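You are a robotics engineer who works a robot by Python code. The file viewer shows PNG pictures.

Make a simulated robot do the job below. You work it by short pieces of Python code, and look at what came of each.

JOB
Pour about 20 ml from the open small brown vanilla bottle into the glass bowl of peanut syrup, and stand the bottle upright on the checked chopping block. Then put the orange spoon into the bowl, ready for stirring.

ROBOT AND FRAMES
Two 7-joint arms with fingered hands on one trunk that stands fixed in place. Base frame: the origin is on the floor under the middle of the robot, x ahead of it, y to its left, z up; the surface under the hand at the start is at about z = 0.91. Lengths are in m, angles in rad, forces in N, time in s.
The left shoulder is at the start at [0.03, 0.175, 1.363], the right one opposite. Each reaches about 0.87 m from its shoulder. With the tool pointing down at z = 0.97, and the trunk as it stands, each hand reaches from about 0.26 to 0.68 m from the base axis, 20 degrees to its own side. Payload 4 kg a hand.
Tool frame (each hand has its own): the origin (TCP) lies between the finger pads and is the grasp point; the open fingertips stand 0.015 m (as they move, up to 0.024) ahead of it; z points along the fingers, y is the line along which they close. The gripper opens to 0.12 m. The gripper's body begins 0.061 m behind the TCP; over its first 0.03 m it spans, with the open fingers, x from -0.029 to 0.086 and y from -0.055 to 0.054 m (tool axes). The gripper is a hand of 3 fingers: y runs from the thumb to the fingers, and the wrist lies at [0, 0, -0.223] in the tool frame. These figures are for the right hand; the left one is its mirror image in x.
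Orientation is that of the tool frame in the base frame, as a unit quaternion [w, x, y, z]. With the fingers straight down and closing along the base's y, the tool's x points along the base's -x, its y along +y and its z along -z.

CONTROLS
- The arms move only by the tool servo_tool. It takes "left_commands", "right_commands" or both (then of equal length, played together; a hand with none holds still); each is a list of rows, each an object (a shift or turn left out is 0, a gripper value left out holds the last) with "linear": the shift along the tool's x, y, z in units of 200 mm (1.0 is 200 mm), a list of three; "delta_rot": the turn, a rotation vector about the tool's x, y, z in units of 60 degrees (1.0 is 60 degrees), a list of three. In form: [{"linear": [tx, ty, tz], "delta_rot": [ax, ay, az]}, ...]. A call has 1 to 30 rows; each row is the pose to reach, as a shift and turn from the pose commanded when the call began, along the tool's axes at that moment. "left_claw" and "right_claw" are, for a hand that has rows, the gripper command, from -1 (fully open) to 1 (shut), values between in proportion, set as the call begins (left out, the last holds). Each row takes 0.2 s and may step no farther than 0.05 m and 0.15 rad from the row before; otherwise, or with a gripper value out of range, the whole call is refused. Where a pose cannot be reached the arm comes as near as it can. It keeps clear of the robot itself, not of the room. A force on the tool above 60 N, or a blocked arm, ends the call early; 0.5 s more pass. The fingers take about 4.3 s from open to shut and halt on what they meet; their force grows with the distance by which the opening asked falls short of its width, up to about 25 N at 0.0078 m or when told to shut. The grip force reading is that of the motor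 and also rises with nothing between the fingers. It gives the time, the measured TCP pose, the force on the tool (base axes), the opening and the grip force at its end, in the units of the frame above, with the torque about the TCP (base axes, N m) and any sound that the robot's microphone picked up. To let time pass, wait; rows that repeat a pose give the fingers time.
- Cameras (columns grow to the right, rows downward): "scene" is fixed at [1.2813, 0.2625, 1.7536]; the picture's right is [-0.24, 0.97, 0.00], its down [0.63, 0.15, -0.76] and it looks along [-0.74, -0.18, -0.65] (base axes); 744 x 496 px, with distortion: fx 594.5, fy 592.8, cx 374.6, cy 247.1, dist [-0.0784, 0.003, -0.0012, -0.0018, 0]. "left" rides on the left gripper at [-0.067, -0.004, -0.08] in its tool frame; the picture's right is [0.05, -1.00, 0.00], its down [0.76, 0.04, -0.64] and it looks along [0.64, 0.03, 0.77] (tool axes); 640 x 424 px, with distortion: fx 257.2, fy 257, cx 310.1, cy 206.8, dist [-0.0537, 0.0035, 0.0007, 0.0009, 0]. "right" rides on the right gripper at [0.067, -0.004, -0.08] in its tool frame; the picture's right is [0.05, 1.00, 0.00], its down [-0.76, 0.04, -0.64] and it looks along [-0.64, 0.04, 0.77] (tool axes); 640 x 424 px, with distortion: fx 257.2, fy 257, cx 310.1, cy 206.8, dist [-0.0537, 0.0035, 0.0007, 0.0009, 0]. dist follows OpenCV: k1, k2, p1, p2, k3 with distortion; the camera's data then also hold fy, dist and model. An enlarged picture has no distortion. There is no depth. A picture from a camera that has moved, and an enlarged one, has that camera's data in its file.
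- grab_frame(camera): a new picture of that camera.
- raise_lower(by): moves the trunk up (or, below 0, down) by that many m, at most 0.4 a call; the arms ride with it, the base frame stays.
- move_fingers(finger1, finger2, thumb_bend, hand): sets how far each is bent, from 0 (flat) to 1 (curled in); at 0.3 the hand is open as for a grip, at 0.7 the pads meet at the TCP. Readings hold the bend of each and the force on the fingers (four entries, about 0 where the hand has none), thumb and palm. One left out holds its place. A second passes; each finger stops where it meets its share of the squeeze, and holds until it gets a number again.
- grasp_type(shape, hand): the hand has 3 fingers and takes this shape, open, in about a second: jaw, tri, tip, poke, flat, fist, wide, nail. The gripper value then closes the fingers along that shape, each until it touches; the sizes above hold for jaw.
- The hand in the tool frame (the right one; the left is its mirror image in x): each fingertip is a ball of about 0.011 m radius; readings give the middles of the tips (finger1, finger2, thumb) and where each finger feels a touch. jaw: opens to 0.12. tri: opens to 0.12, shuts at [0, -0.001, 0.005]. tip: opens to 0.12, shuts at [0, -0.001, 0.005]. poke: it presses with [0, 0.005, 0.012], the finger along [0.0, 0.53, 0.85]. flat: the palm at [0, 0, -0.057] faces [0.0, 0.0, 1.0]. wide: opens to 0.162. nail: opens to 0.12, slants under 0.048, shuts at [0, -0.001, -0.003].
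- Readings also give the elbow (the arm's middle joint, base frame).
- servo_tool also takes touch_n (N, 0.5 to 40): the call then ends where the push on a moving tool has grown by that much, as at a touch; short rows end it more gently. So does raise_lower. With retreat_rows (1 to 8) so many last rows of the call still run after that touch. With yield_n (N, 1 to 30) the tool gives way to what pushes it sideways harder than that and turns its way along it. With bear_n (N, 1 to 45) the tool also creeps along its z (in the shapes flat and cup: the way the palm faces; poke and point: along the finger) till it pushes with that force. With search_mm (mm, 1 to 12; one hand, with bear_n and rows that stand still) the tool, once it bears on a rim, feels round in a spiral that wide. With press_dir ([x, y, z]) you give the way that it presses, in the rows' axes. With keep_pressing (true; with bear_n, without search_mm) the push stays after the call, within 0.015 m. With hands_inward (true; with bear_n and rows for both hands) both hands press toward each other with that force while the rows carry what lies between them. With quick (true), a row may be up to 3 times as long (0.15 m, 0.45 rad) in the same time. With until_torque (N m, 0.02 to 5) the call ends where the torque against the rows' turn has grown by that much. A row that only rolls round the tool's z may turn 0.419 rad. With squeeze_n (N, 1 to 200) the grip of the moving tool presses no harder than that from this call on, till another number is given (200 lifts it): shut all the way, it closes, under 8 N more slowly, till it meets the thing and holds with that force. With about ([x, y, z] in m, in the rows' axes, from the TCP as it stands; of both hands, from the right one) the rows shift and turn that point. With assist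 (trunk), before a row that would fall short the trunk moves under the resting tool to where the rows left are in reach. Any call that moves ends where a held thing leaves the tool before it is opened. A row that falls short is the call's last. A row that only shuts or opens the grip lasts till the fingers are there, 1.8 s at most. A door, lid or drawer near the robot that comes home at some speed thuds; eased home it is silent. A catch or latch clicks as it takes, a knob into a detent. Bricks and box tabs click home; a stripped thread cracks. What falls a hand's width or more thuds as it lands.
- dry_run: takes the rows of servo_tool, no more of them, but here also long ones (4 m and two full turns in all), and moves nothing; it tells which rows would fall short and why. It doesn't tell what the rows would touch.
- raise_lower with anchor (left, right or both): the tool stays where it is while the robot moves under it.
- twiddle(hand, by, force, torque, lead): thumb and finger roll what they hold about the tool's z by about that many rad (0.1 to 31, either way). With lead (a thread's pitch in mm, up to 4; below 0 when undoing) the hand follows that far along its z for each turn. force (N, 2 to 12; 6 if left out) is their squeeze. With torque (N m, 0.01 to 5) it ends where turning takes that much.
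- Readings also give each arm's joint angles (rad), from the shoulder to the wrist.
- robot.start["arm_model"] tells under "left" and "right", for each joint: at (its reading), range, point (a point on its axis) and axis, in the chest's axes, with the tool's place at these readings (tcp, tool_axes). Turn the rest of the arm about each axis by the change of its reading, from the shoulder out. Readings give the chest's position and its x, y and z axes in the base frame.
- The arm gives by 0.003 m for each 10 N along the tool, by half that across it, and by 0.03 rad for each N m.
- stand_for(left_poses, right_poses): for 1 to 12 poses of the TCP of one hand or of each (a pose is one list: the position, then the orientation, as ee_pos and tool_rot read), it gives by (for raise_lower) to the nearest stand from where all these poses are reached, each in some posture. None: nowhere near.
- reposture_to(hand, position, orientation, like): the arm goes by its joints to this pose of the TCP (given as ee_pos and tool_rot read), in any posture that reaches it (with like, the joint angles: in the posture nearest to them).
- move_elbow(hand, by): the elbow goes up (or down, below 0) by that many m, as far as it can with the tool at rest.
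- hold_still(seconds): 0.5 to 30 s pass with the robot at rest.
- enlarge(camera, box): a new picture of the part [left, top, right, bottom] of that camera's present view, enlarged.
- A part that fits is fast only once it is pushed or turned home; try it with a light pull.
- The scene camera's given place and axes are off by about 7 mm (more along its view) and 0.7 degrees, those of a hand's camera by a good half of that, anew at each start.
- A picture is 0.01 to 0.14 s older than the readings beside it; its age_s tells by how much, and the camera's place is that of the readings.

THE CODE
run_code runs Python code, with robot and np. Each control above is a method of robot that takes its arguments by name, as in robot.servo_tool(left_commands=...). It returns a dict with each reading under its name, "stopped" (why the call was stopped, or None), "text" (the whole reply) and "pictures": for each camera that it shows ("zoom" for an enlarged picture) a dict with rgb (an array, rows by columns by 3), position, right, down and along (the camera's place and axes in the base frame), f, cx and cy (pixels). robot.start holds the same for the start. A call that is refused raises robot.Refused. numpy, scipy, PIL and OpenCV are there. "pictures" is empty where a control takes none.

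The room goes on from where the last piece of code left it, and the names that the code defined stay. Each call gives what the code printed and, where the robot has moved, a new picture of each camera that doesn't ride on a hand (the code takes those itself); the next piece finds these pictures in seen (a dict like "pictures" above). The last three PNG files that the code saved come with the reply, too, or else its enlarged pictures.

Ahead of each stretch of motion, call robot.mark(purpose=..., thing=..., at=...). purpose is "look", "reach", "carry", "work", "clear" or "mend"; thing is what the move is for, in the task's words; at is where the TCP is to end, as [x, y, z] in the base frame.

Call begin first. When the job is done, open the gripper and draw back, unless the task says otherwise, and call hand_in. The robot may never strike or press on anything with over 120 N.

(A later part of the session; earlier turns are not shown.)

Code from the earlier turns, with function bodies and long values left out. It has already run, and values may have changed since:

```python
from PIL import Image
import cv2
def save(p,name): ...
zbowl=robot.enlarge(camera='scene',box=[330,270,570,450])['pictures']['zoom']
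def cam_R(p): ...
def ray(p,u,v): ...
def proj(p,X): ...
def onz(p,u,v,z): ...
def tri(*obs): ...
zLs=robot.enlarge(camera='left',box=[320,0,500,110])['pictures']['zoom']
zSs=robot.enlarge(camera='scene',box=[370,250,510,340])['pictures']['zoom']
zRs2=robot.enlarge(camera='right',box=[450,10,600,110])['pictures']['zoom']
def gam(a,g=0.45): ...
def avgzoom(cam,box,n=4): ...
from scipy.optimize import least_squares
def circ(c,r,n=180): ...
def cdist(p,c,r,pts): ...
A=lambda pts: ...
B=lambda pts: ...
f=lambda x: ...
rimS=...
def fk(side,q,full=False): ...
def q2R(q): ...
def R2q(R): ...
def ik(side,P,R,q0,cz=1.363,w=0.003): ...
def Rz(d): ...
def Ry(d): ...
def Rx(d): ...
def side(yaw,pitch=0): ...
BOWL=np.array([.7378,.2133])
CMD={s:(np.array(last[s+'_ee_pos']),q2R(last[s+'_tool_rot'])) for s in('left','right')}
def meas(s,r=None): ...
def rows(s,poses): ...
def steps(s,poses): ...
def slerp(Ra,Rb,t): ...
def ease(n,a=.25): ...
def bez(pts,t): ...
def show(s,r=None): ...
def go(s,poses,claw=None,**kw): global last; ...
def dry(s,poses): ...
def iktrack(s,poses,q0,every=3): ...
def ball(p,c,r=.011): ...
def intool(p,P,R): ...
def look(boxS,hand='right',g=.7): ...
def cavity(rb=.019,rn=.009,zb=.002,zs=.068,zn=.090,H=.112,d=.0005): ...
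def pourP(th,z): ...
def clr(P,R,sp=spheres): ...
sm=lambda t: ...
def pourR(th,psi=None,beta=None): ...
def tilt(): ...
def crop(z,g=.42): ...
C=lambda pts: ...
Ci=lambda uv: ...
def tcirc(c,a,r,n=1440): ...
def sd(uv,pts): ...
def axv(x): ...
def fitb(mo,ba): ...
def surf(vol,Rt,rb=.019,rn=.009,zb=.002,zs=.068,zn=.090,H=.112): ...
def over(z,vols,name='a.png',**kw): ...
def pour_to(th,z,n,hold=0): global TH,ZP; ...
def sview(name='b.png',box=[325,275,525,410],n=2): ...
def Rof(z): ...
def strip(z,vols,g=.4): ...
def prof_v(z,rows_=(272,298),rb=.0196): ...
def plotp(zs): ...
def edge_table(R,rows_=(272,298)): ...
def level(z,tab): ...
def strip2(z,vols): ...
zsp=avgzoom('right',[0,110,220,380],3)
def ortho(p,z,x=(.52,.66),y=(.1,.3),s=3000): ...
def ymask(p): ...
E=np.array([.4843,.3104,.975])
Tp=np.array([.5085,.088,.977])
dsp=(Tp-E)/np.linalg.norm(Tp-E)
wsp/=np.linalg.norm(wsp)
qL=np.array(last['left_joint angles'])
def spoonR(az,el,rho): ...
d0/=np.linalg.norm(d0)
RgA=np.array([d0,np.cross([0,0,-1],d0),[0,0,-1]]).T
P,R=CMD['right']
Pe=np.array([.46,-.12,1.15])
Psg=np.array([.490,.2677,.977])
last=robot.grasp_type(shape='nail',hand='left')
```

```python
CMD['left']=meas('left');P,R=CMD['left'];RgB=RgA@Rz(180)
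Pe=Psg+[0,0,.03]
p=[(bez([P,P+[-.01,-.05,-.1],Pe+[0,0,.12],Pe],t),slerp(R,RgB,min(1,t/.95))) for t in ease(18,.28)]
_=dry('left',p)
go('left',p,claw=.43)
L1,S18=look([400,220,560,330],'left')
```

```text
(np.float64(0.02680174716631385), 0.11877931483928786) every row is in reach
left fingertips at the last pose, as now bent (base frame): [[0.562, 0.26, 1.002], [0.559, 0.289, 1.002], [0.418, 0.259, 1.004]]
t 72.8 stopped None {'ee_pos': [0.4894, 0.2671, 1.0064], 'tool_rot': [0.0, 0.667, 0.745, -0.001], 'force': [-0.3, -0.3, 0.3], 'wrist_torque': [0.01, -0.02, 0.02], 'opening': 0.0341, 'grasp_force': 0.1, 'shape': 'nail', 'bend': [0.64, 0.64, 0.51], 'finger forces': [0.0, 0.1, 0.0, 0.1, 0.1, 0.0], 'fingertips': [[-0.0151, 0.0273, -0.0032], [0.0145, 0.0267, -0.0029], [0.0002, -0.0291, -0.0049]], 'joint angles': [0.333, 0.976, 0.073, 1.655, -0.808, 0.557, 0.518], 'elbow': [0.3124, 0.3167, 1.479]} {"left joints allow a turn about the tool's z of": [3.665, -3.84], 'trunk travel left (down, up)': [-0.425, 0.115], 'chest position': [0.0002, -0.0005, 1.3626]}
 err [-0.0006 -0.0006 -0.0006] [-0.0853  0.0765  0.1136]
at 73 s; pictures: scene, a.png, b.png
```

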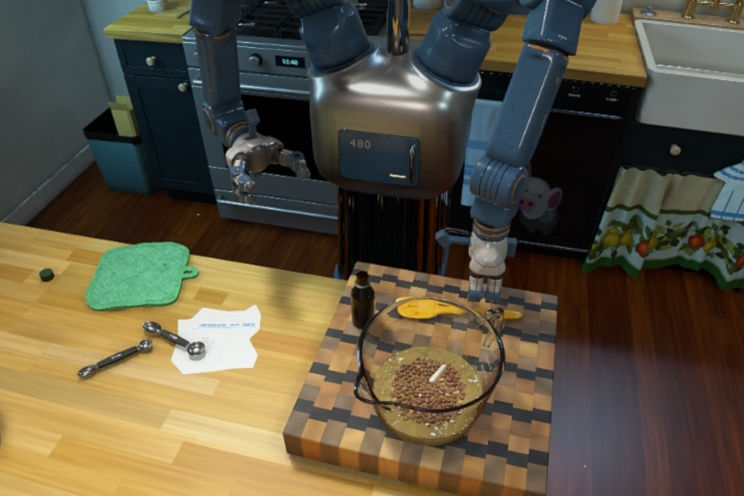

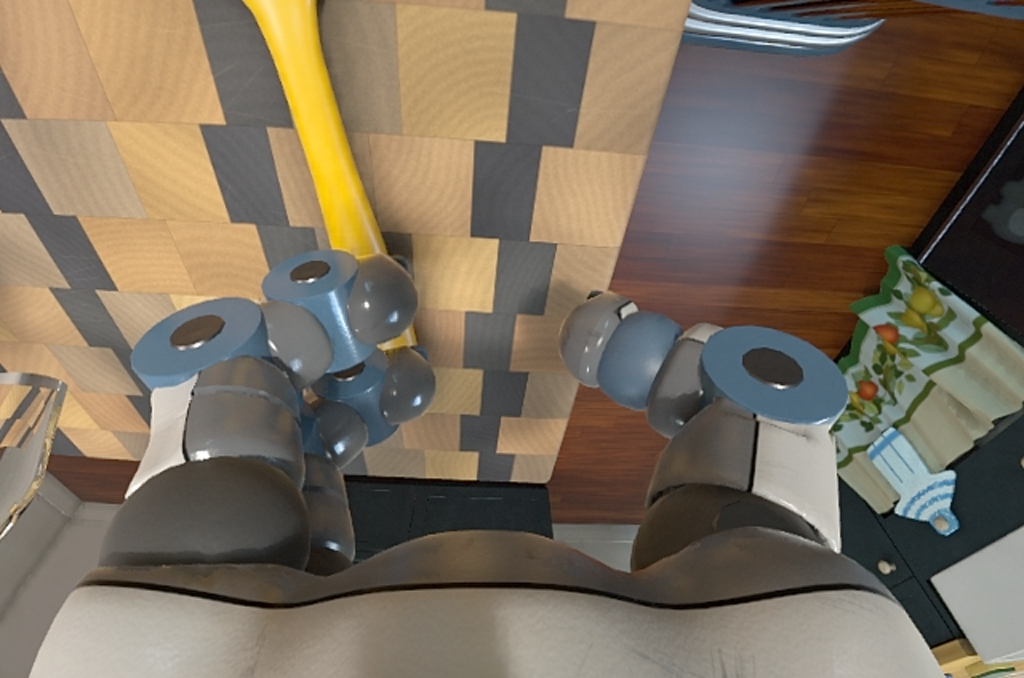

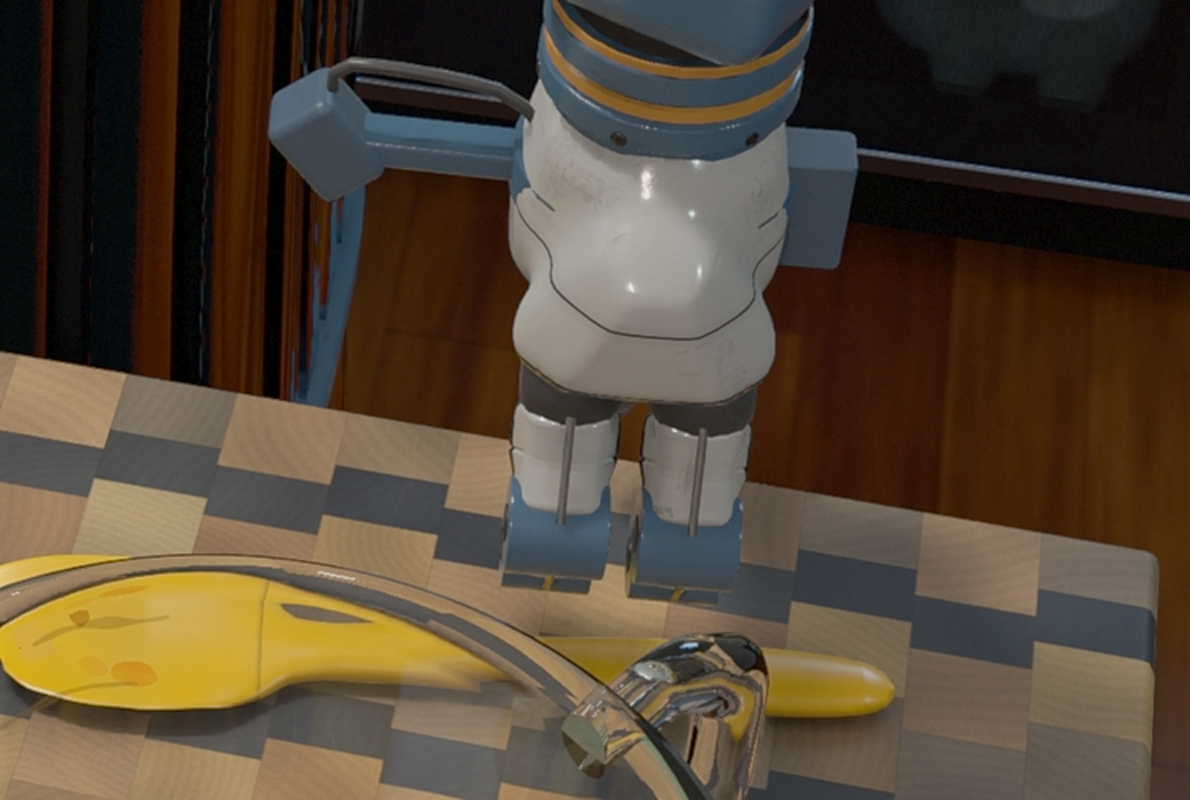

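```python
zR18=avgzoom('right',[110,0,400,200],3);Image.fromarray(cv2.resize(gam(zR18['rgb'],.7),None,fx=2,fy=2,interpolation=cv2.INTER_CUBIC)).save('a.png')
zS18=avgzoom('scene',[330,260,570,450],2)
im=cv2.resize(gam(zS18['rgb'],.7),None,fx=2,fy=2,interpolation=cv2.INTER_CUBIC).copy()
cv2.polylines(im,[(proj(zS18,circ([*BOWL,1.1005],.102))*2).round().astype(np.int32)],True,(0,255,255),1)
Image.fromarray(im).save('b.png')
L2=robot.grab_frame(camera='left')['pictures']['left'];save(L2,'c.png')
```

```text
at 73 s; pictures: a.png, b.png, c.png
```

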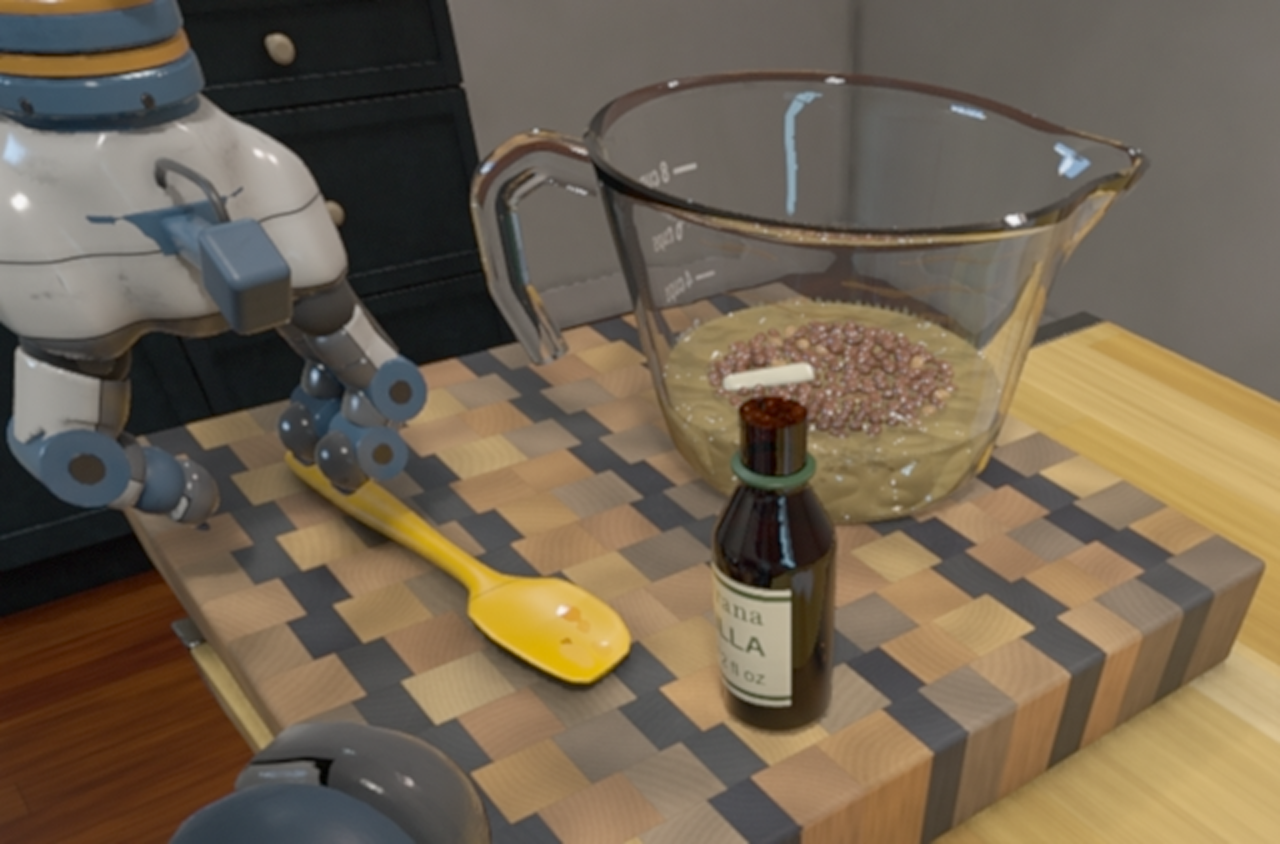

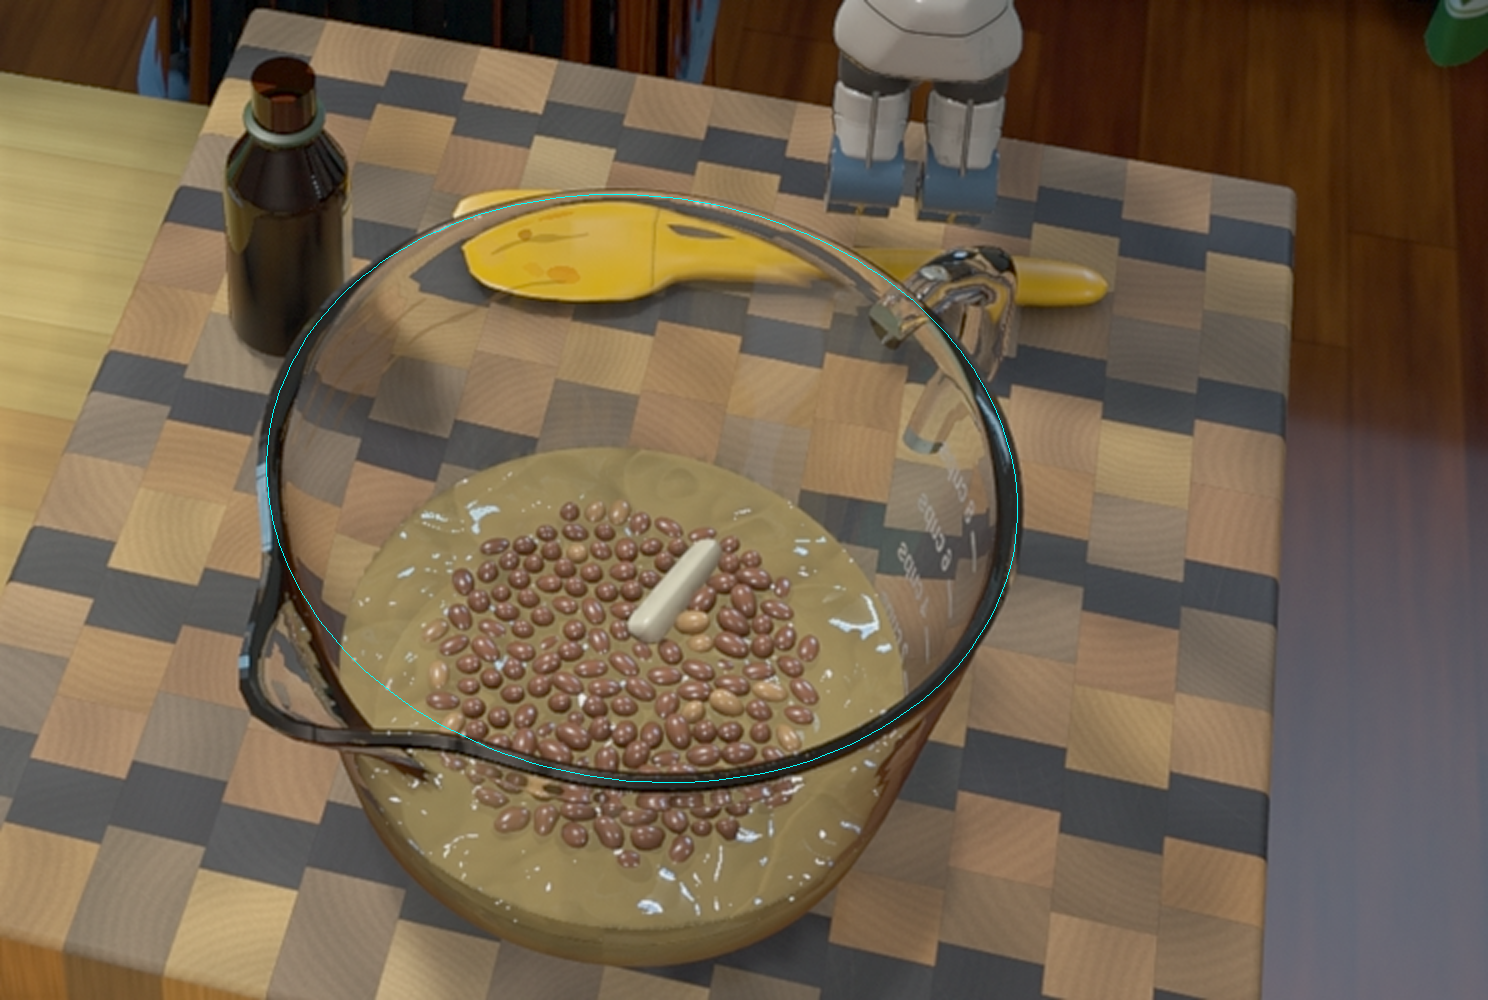

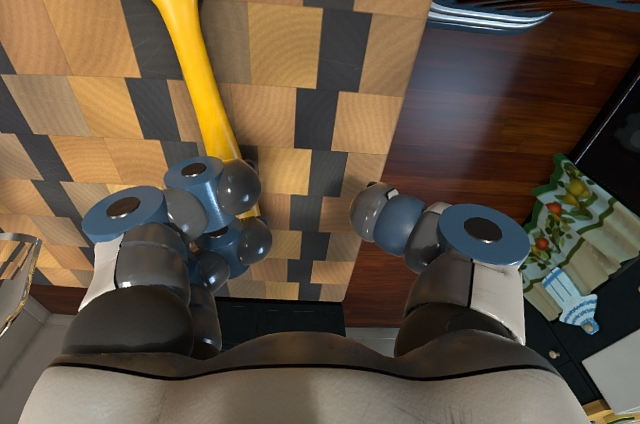

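```python
E2=onz(zS18,1108/2,286/2,.974);print('end',E2,'old',onz(zSs,701,271,.974))
print('spot',onz(zR18,572/2,613/2,.9737),onz(zS18,562/2,274/2,.9737))
print('tip',onz(zR18,608/2,666/2,.978))
mk=ymask(L2);pts=[]
a=np.asarray(L2['rgb'],float)
for v in (30,60,90,120,150):
    k=np.where((a[v,:,0]-a[v,:,2]>150)&(a[v,:,1]>.6*a[v,:,0]))[0];print(v,k.min(),k.max(),end=' ')
    l,r_=onz(L2,k.min()-.5,v,.976),onz(L2,k.max()+.5,v,.976);pts.append((l+r_)/2);print(pts[-1],np.linalg.norm(l-r_))
for uv in((450,558),(400,524),(360,498)):print(onz(zR18,uv[0]/2,uv[1]/2,.976))
rimR2=np.array([(591,140),(620,100),(700,80),(800,75),(900,90),(980,112),(640,192),(720,220),(830,234),(930,233),(1010,220)],float)/2
s=least_squares(lambda x:np.r_[cdist(zbowl,x[:3],x[3],rimS),cdist(zR18,x[:3],x[3],rimR2)],[.73,.21,1.1,.1],diff_step=1e-4);print(s.x,s.fun.round(1))
print('bowl handle',tri((zR18,476/2,195/2),(zS18,1005/2,275/2)))
```

```text
end [0.518  0.3486 0.974 ] old [0.4855 0.311  0.974 ]
spot [0.5583 0.1633 0.9737] [0.5566 0.164  0.9737]
tip [0.5494 0.1205 0.978 ]
30 169 199 [0.5374 0.2094 0.976 ] 0.011450409924741813
60 179 207 [0.5362 0.2194 0.976 ] 0.011334370369041316
90 189 216 [0.5346 0.2305 0.976 ] 0.011636798817448848
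120 198 226 [0.5329 0.2432 0.976 ] 0.012891167015553437
150 207 228 [0.5329 0.2578 0.976 ] 0.010546273256988543
[0.5362 0.2239 0.976 ]
[0.531  0.2601 0.976 ]
[0.5262 0.2898 0.976 ]
[0.7383 0.2135 1.1011 0.1016] [-0.4 -1.6 -1.4  0.1  1.7  2.5  0.4 -2.   0.1 -0.5 -0.9  0.6  1.1  0.1 -0.1  1.3 -2.4 -2.2 -2.4  0.7  2.8 -0.8 -1.7 -0.7  0.2  0.9]
bowl handle (array([0.6187, 0.3075, 1.0754]), [0.0010883611307039606, 0.0010883611307042197])
at 73 s; pictures: none, as the robot has not moved
```

```python
d0=np.array([.147,-.989,0]);d0/=np.linalg.norm(d0);RgB=np.array([-d0,np.cross([0,0,-1],-d0),[0,0,-1]]).T
Psg=np.array([.5240,.3055,.977])
robot.mark(purpose='reach',thing='orange spoon',at=[float(v) for v in Psg])
P,R=CMD['left'];Pe=Psg+[.001,0,.019]
go('left',[(bez([P,(P+Pe)/2+[0,0,.008],Pe+[0,0,.012],Pe],t),slerp(R,RgB,t)) for t in ease(6,.3)])
L3,S19=look([420,240,580,350],'left')
zR19=avgzoom('right',[110,30,300,190],2);Image.fromarray(cv2.resize(gam(zR19['rgb'],.7),None,fx=2,fy=2,interpolation=cv2.INTER_CUBIC)).save('c.png')
```

```text
t 74.4 stopped None {'ee_pos': [0.5253, 0.3045, 0.997], 'tool_rot': [0.0, 0.654, 0.756, -0.003], 'force': [-0.9, -0.9, 0.4], 'wrist_torque': [0.02, 0.01, 0.02], 'opening': 0.0341, 'grasp_force': 0.1, 'shape': 'nail', 'bend': [0.64, 0.64, 0.51], 'finger forces': [0.0, 0.0, 0.0, 0.1, 0.0, 0.0], 'fingertips': [[-0.0151, 0.0273, -0.0032], [0.0145, 0.0267, -0.0029], [0.0002, -0.0291, -0.0049]], 'joint angles': [0.415, 1.066, 0.126, 1.422, -0.744, 0.672, 0.38], 'elbow': [0.3187, 0.3306, 1.4433]} {"left joints allow a turn about the tool's z of": [3.665, -3.84], 'trunk travel left (down, up)': [-0.425, 0.115], 'chest position': [0.0002, -0.0005, 1.3626]}
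 err [ 0.0003 -0.001   0.001 ] [-0.2604  0.2246 -0.1791]
at 74 s; pictures: scene, a.png, b.png, c.png
```

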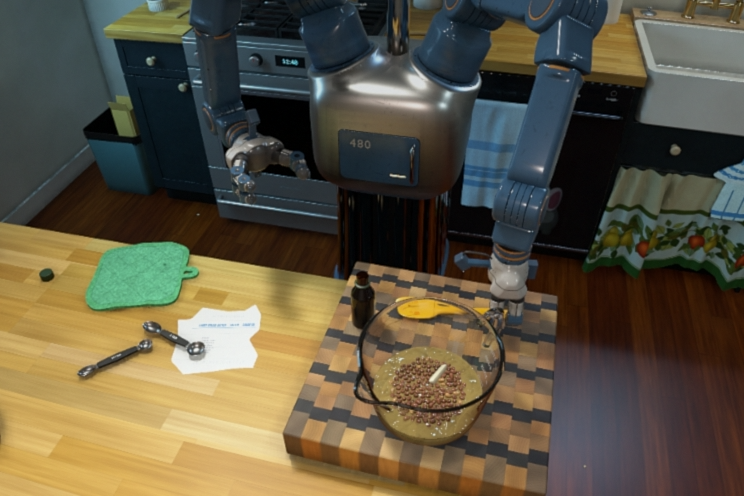

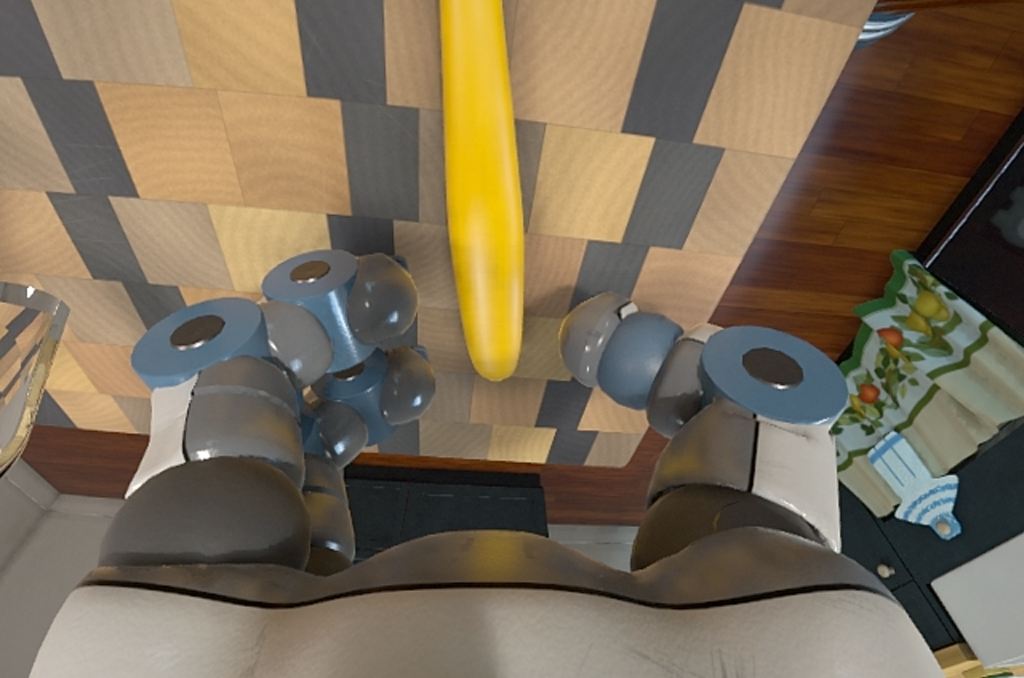

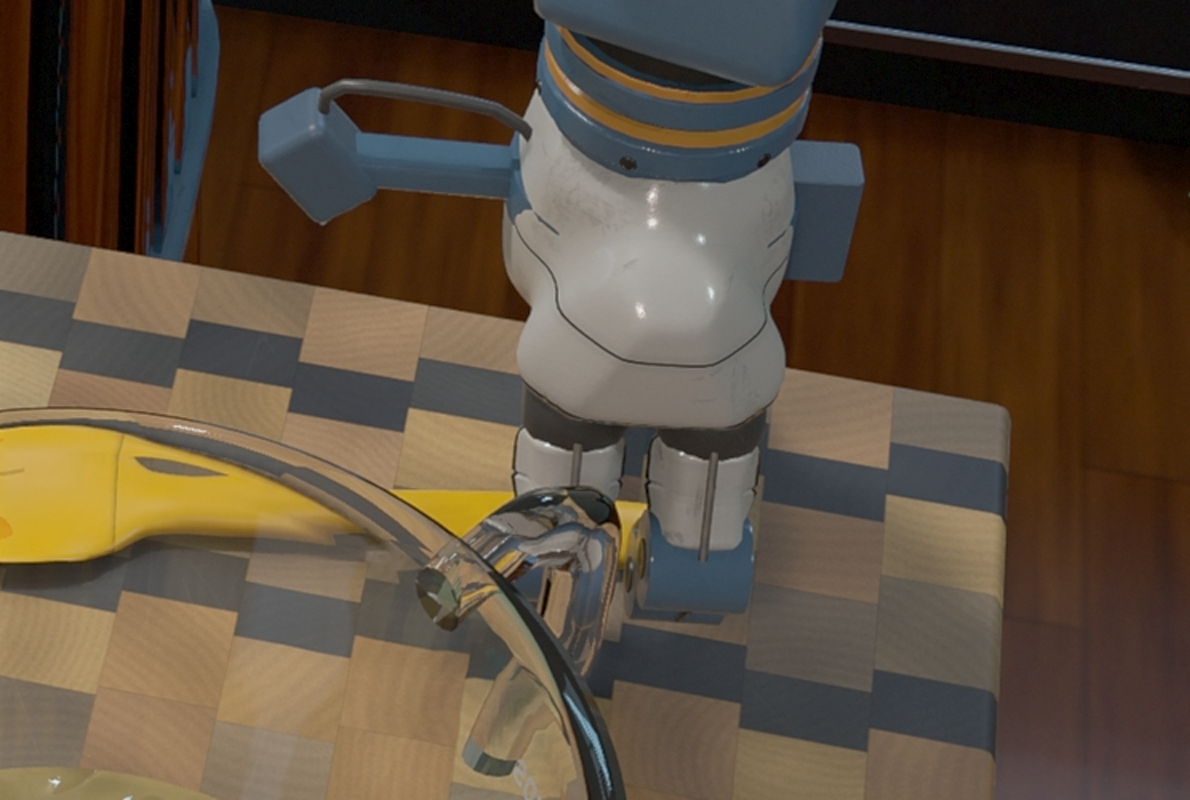

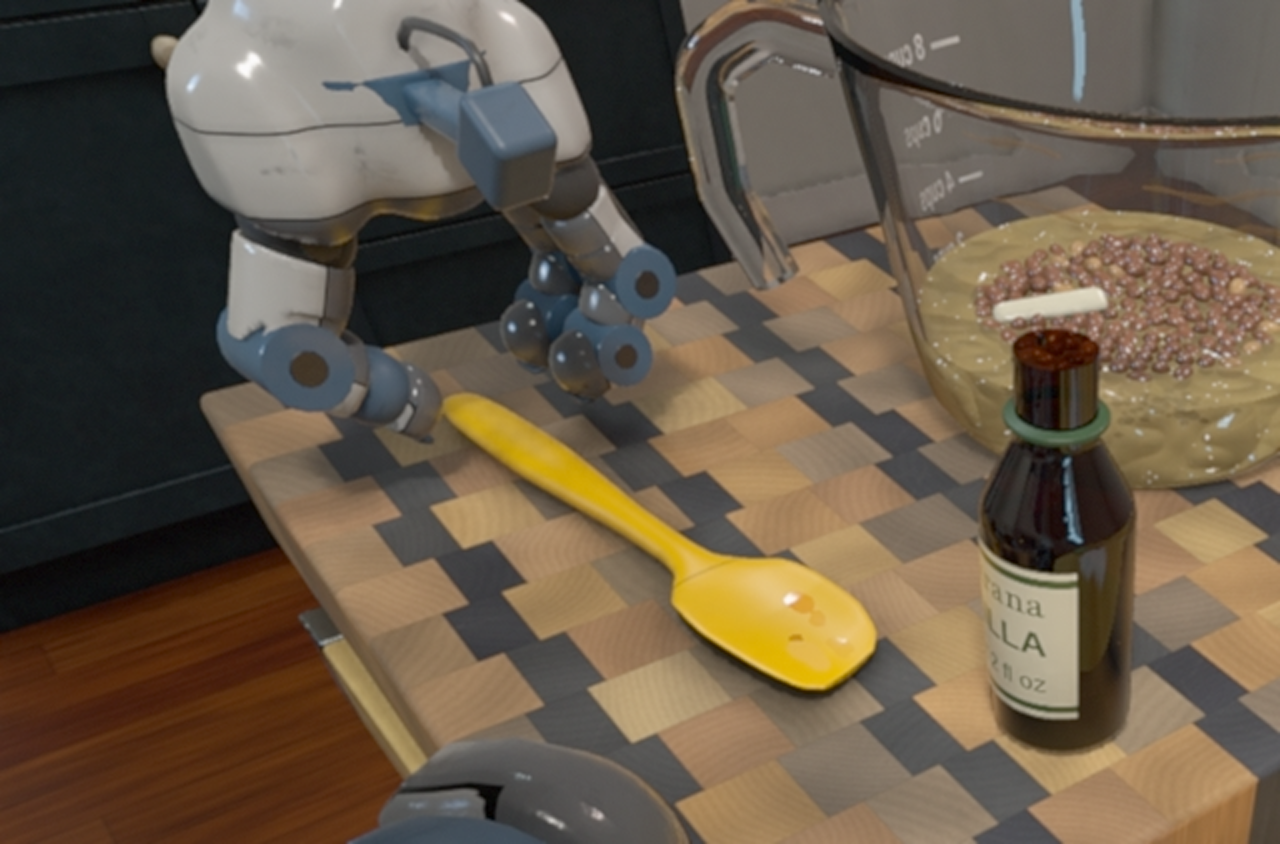

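```python
CMD['left']=meas('left');P,R=CMD['left']
for uv in((485,200),(490,300),(496,378)):print(R.T@(onz(L3,uv[0]/1.6,uv[1]/1.6,.975)-P))
go('left',[(P+[0,0,-d],R) for d in(.005,.010,.014,.016,.018,.020,.022,.024)],touch_n=3)
P,R=CMD['left']
if last['stopped'] and P[2]<.984:
    go('left',[(P,R)]*10,claw=1,squeeze_n=8,bear_n=3)
L4,S20=look([420,240,580,350],'left')
zR20=avgzoom('right',[110,30,300,190],2);Image.fromarray(cv2.resize(gam(zR20['rgb'],.7),None,fx=2,fy=2,interpolation=cv2.INTER_CUBIC)).save('c.png')
```

```text
[-0.0277  0.0005  0.0221]
[0.0027 0.0012 0.022 ]
[0.0358 0.0013 0.0219]
t 76.2 stopped stopped in row 6 (left hand): the force on the tool changed by as much as was asked; the commanded pose now lies on the row's line, as far along as the tool got {'ee_pos': [0.5249, 0.3044, 0.9786], 'tool_rot': [0.0, 0.654, 0.756, -0.003], 'force': [0.3, 1.1, 0.8], 'wrist_torque': [0.0, 0.02, -0.01], 'opening': 0.0342, 'grasp_force': 0.1, 'shape': 'nail', 'bend': [0.64, 0.64, 0.51], 'finger forces': [0.0, 0.1, 0.0, 0.0, 1.1, 0.0], 'fingertips': [[-0.0151, 0.0273, -0.0032], [0.0145, 0.0267, -0.0029], [0.0002, -0.0291, -0.0049]], 'touch': [None, None, [0.0026, -0.0275, 0.0087]], 'joint angles': [0.419, 1.108, 0.117, 1.391, -0.747, 0.656, 0.377], 'elbow': [0.3184, 0.3308, 1.4294]} {"left joints allow a turn about the tool's z of": [3.665, -3.84], 'trunk travel left (down, up)': [-0.424, 0.116], 'chest position': [0.0001, -0.0005, 1.3626], 'stopped in row 6 (left hand)': "the force on the tool changed by as much as was asked; the commanded pose now lies on the row's line, as far along as the tool got"}
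 err [0. 0. 0.] [0. 0. 0.]
t 79.3 stopped None {'ee_pos': [0.5254, 0.3047, 0.9805], 'tool_rot': [0.0, 0.654, 0.756, -0.003], 'force': [0.3, 0.5, 4.0], 'mean force': [-0.06, 0.16, 3.38], 'wrist_torque': [0.0, -0.02, -0.06], 'opening': 0.0096, 'grasp_force': 4.8, 'shape': 'nail', 'bend': [0.77, 0.78, 0.62], 'finger forces': [2.5, 1.8, 0.0, 0.1, 4.6, 0.0], 'fingertips': [[-0.0153, 0.0155, -0.0038], [0.015, 0.0141, -0.004], [0.0004, -0.0158, -0.0057]], 'touch': [[-0.0158, 0.0067, 0.0023], [0.0151, 0.0062, 0.0031], [-0.0014, -0.009, 0.0039]], 'joint angles': [0.415, 1.107, 0.115, 1.393, -0.745, 0.654, 0.379], 'elbow': [0.3184, 0.3308, 1.4294]} {"left joints allow a turn about the tool's z of": [3.665, -3.84], 'trunk travel left (down, up)': [-0.424, 0.116], 'chest position': [-0.0001, -0.0006, 1.3626]}
 err [0.0005 0.0003 0.0019] [0. 0. 0.]
at 79 s; pictures: scene, a.png, b.png, c.png
```

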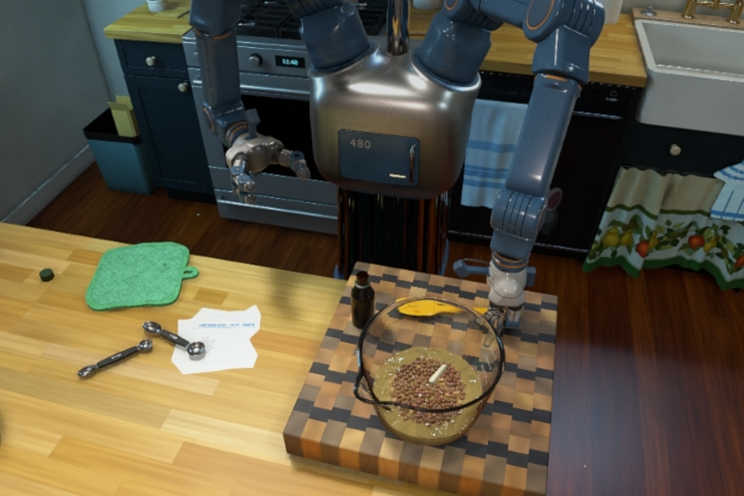

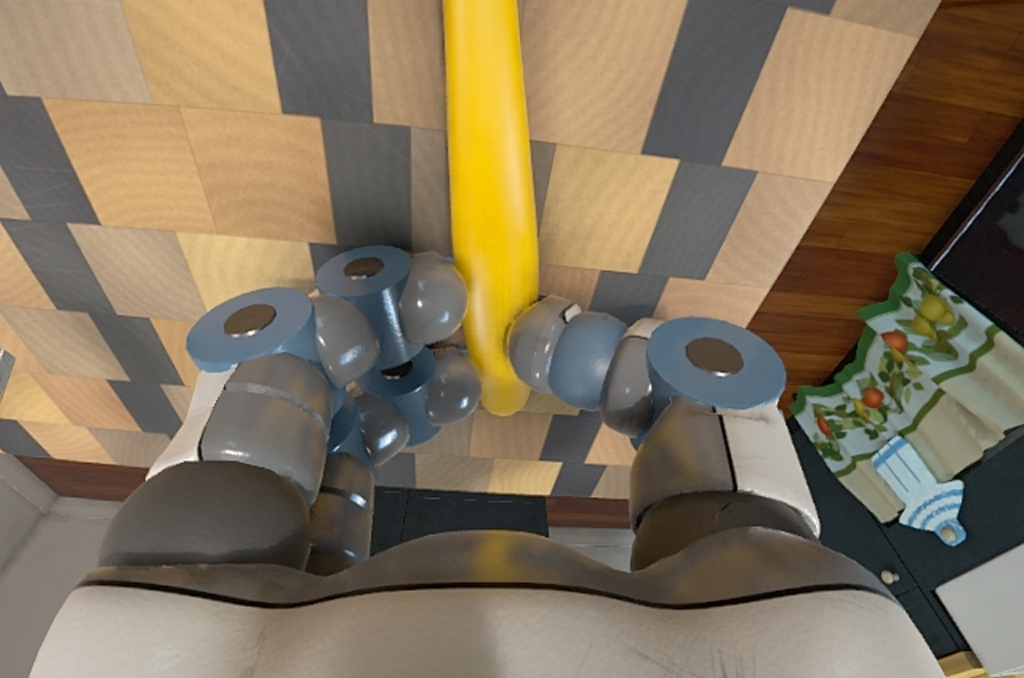

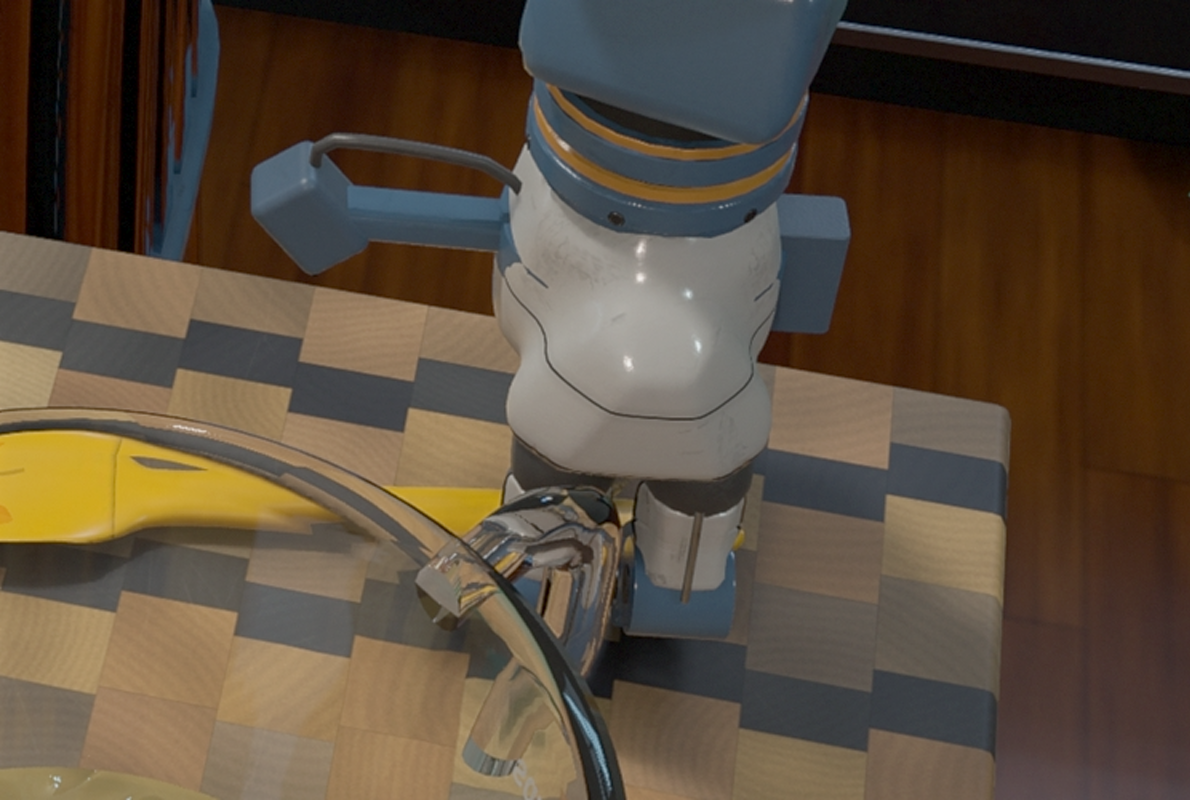

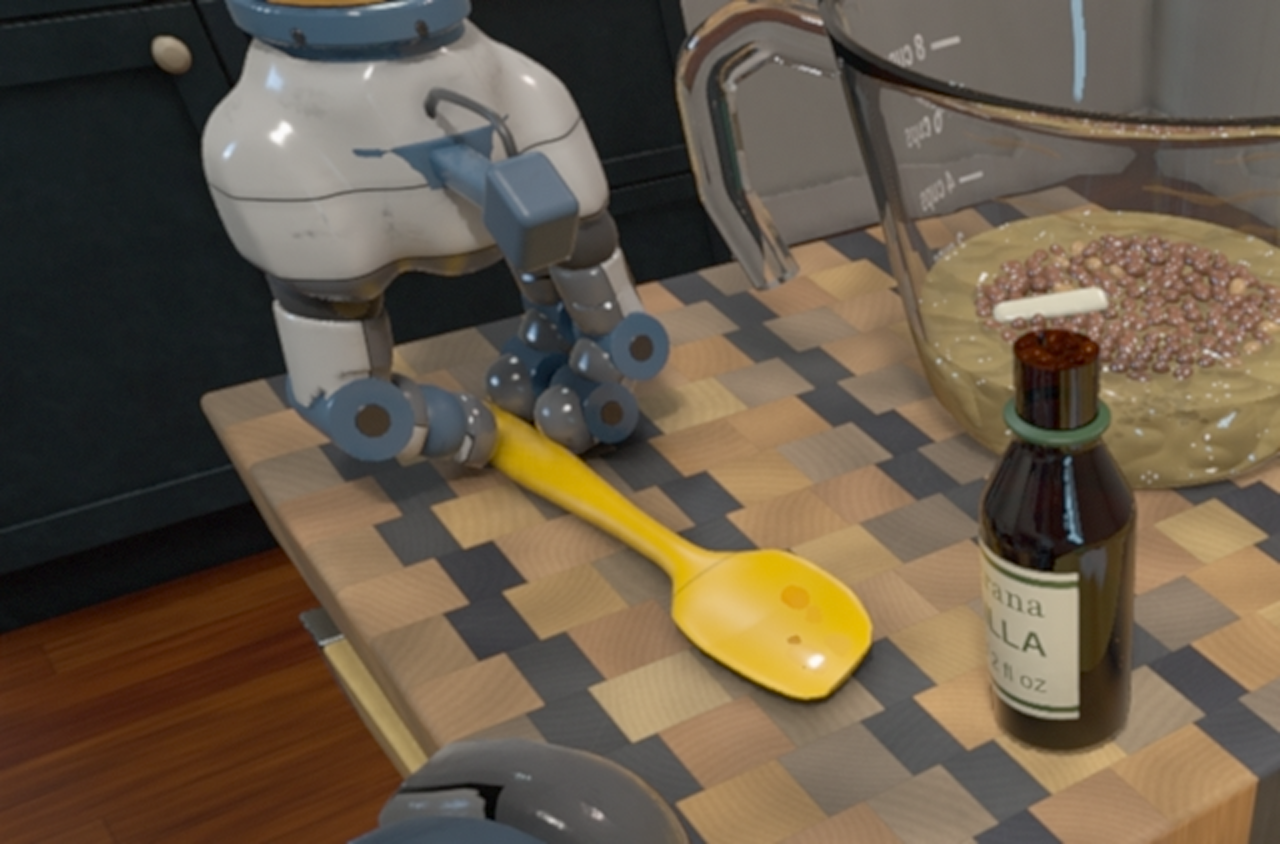

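```python
CMD['left']=meas('left');P,R=CMD['left']
robot.mark(purpose='carry',thing='orange spoon',at=[.76,.325,1.135])
go('left',[(P+[0,0,d],R) for d in(.003,.009,.017,.025,.033)])
L5,S21=look([380,220,560,350],'left')
zR21=avgzoom('right',[110,30,300,190],2);Image.fromarray(cv2.resize(gam(zR21['rgb'],.7),None,fx=2,fy=2,interpolation=cv2.INTER_CUBIC)).save('c.png')
```

```text
t 80.7 stopped None {'ee_pos': [0.5262, 0.3045, 1.0117], 'tool_rot': [0.0, 0.655, 0.756, -0.002], 'force': [0.8, 0.4, -0.2], 'wrist_torque': [0.04, 0.0, 0.01], 'opening': 0.0084, 'grasp_force': 8.1, 'shape': 'nail', 'bend': [0.77, 0.78, 0.62], 'finger forces': [2.8, 3.8, 0.0, 0.1, 7.2, 0.1], 'fingertips': [[-0.0158, 0.0143, -0.0038], [0.015, 0.0141, -0.004], [0.0004, -0.0169, -0.0049]], 'touch': [[-0.0167, 0.0064, 0.0042], [0.0133, 0.006, 0.0043], [-0.0032, -0.01, 0.0064]], 'joint angles': [0.405, 1.028, 0.127, 1.442, -0.726, 0.689, 0.372], 'elbow': [0.3115, 0.3294, 1.4559]} {"left joints allow a turn about the tool's z of": [3.665, -3.84], 'trunk travel left (down, up)': [-0.424, 0.116], 'chest position': [0.0002, -0.0005, 1.3626]}
 err [ 0.0008 -0.0002 -0.0018] [ 0.0866 -0.0753 -0.0866]
at 81 s; pictures: scene, a.png, b.png, c.png
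```

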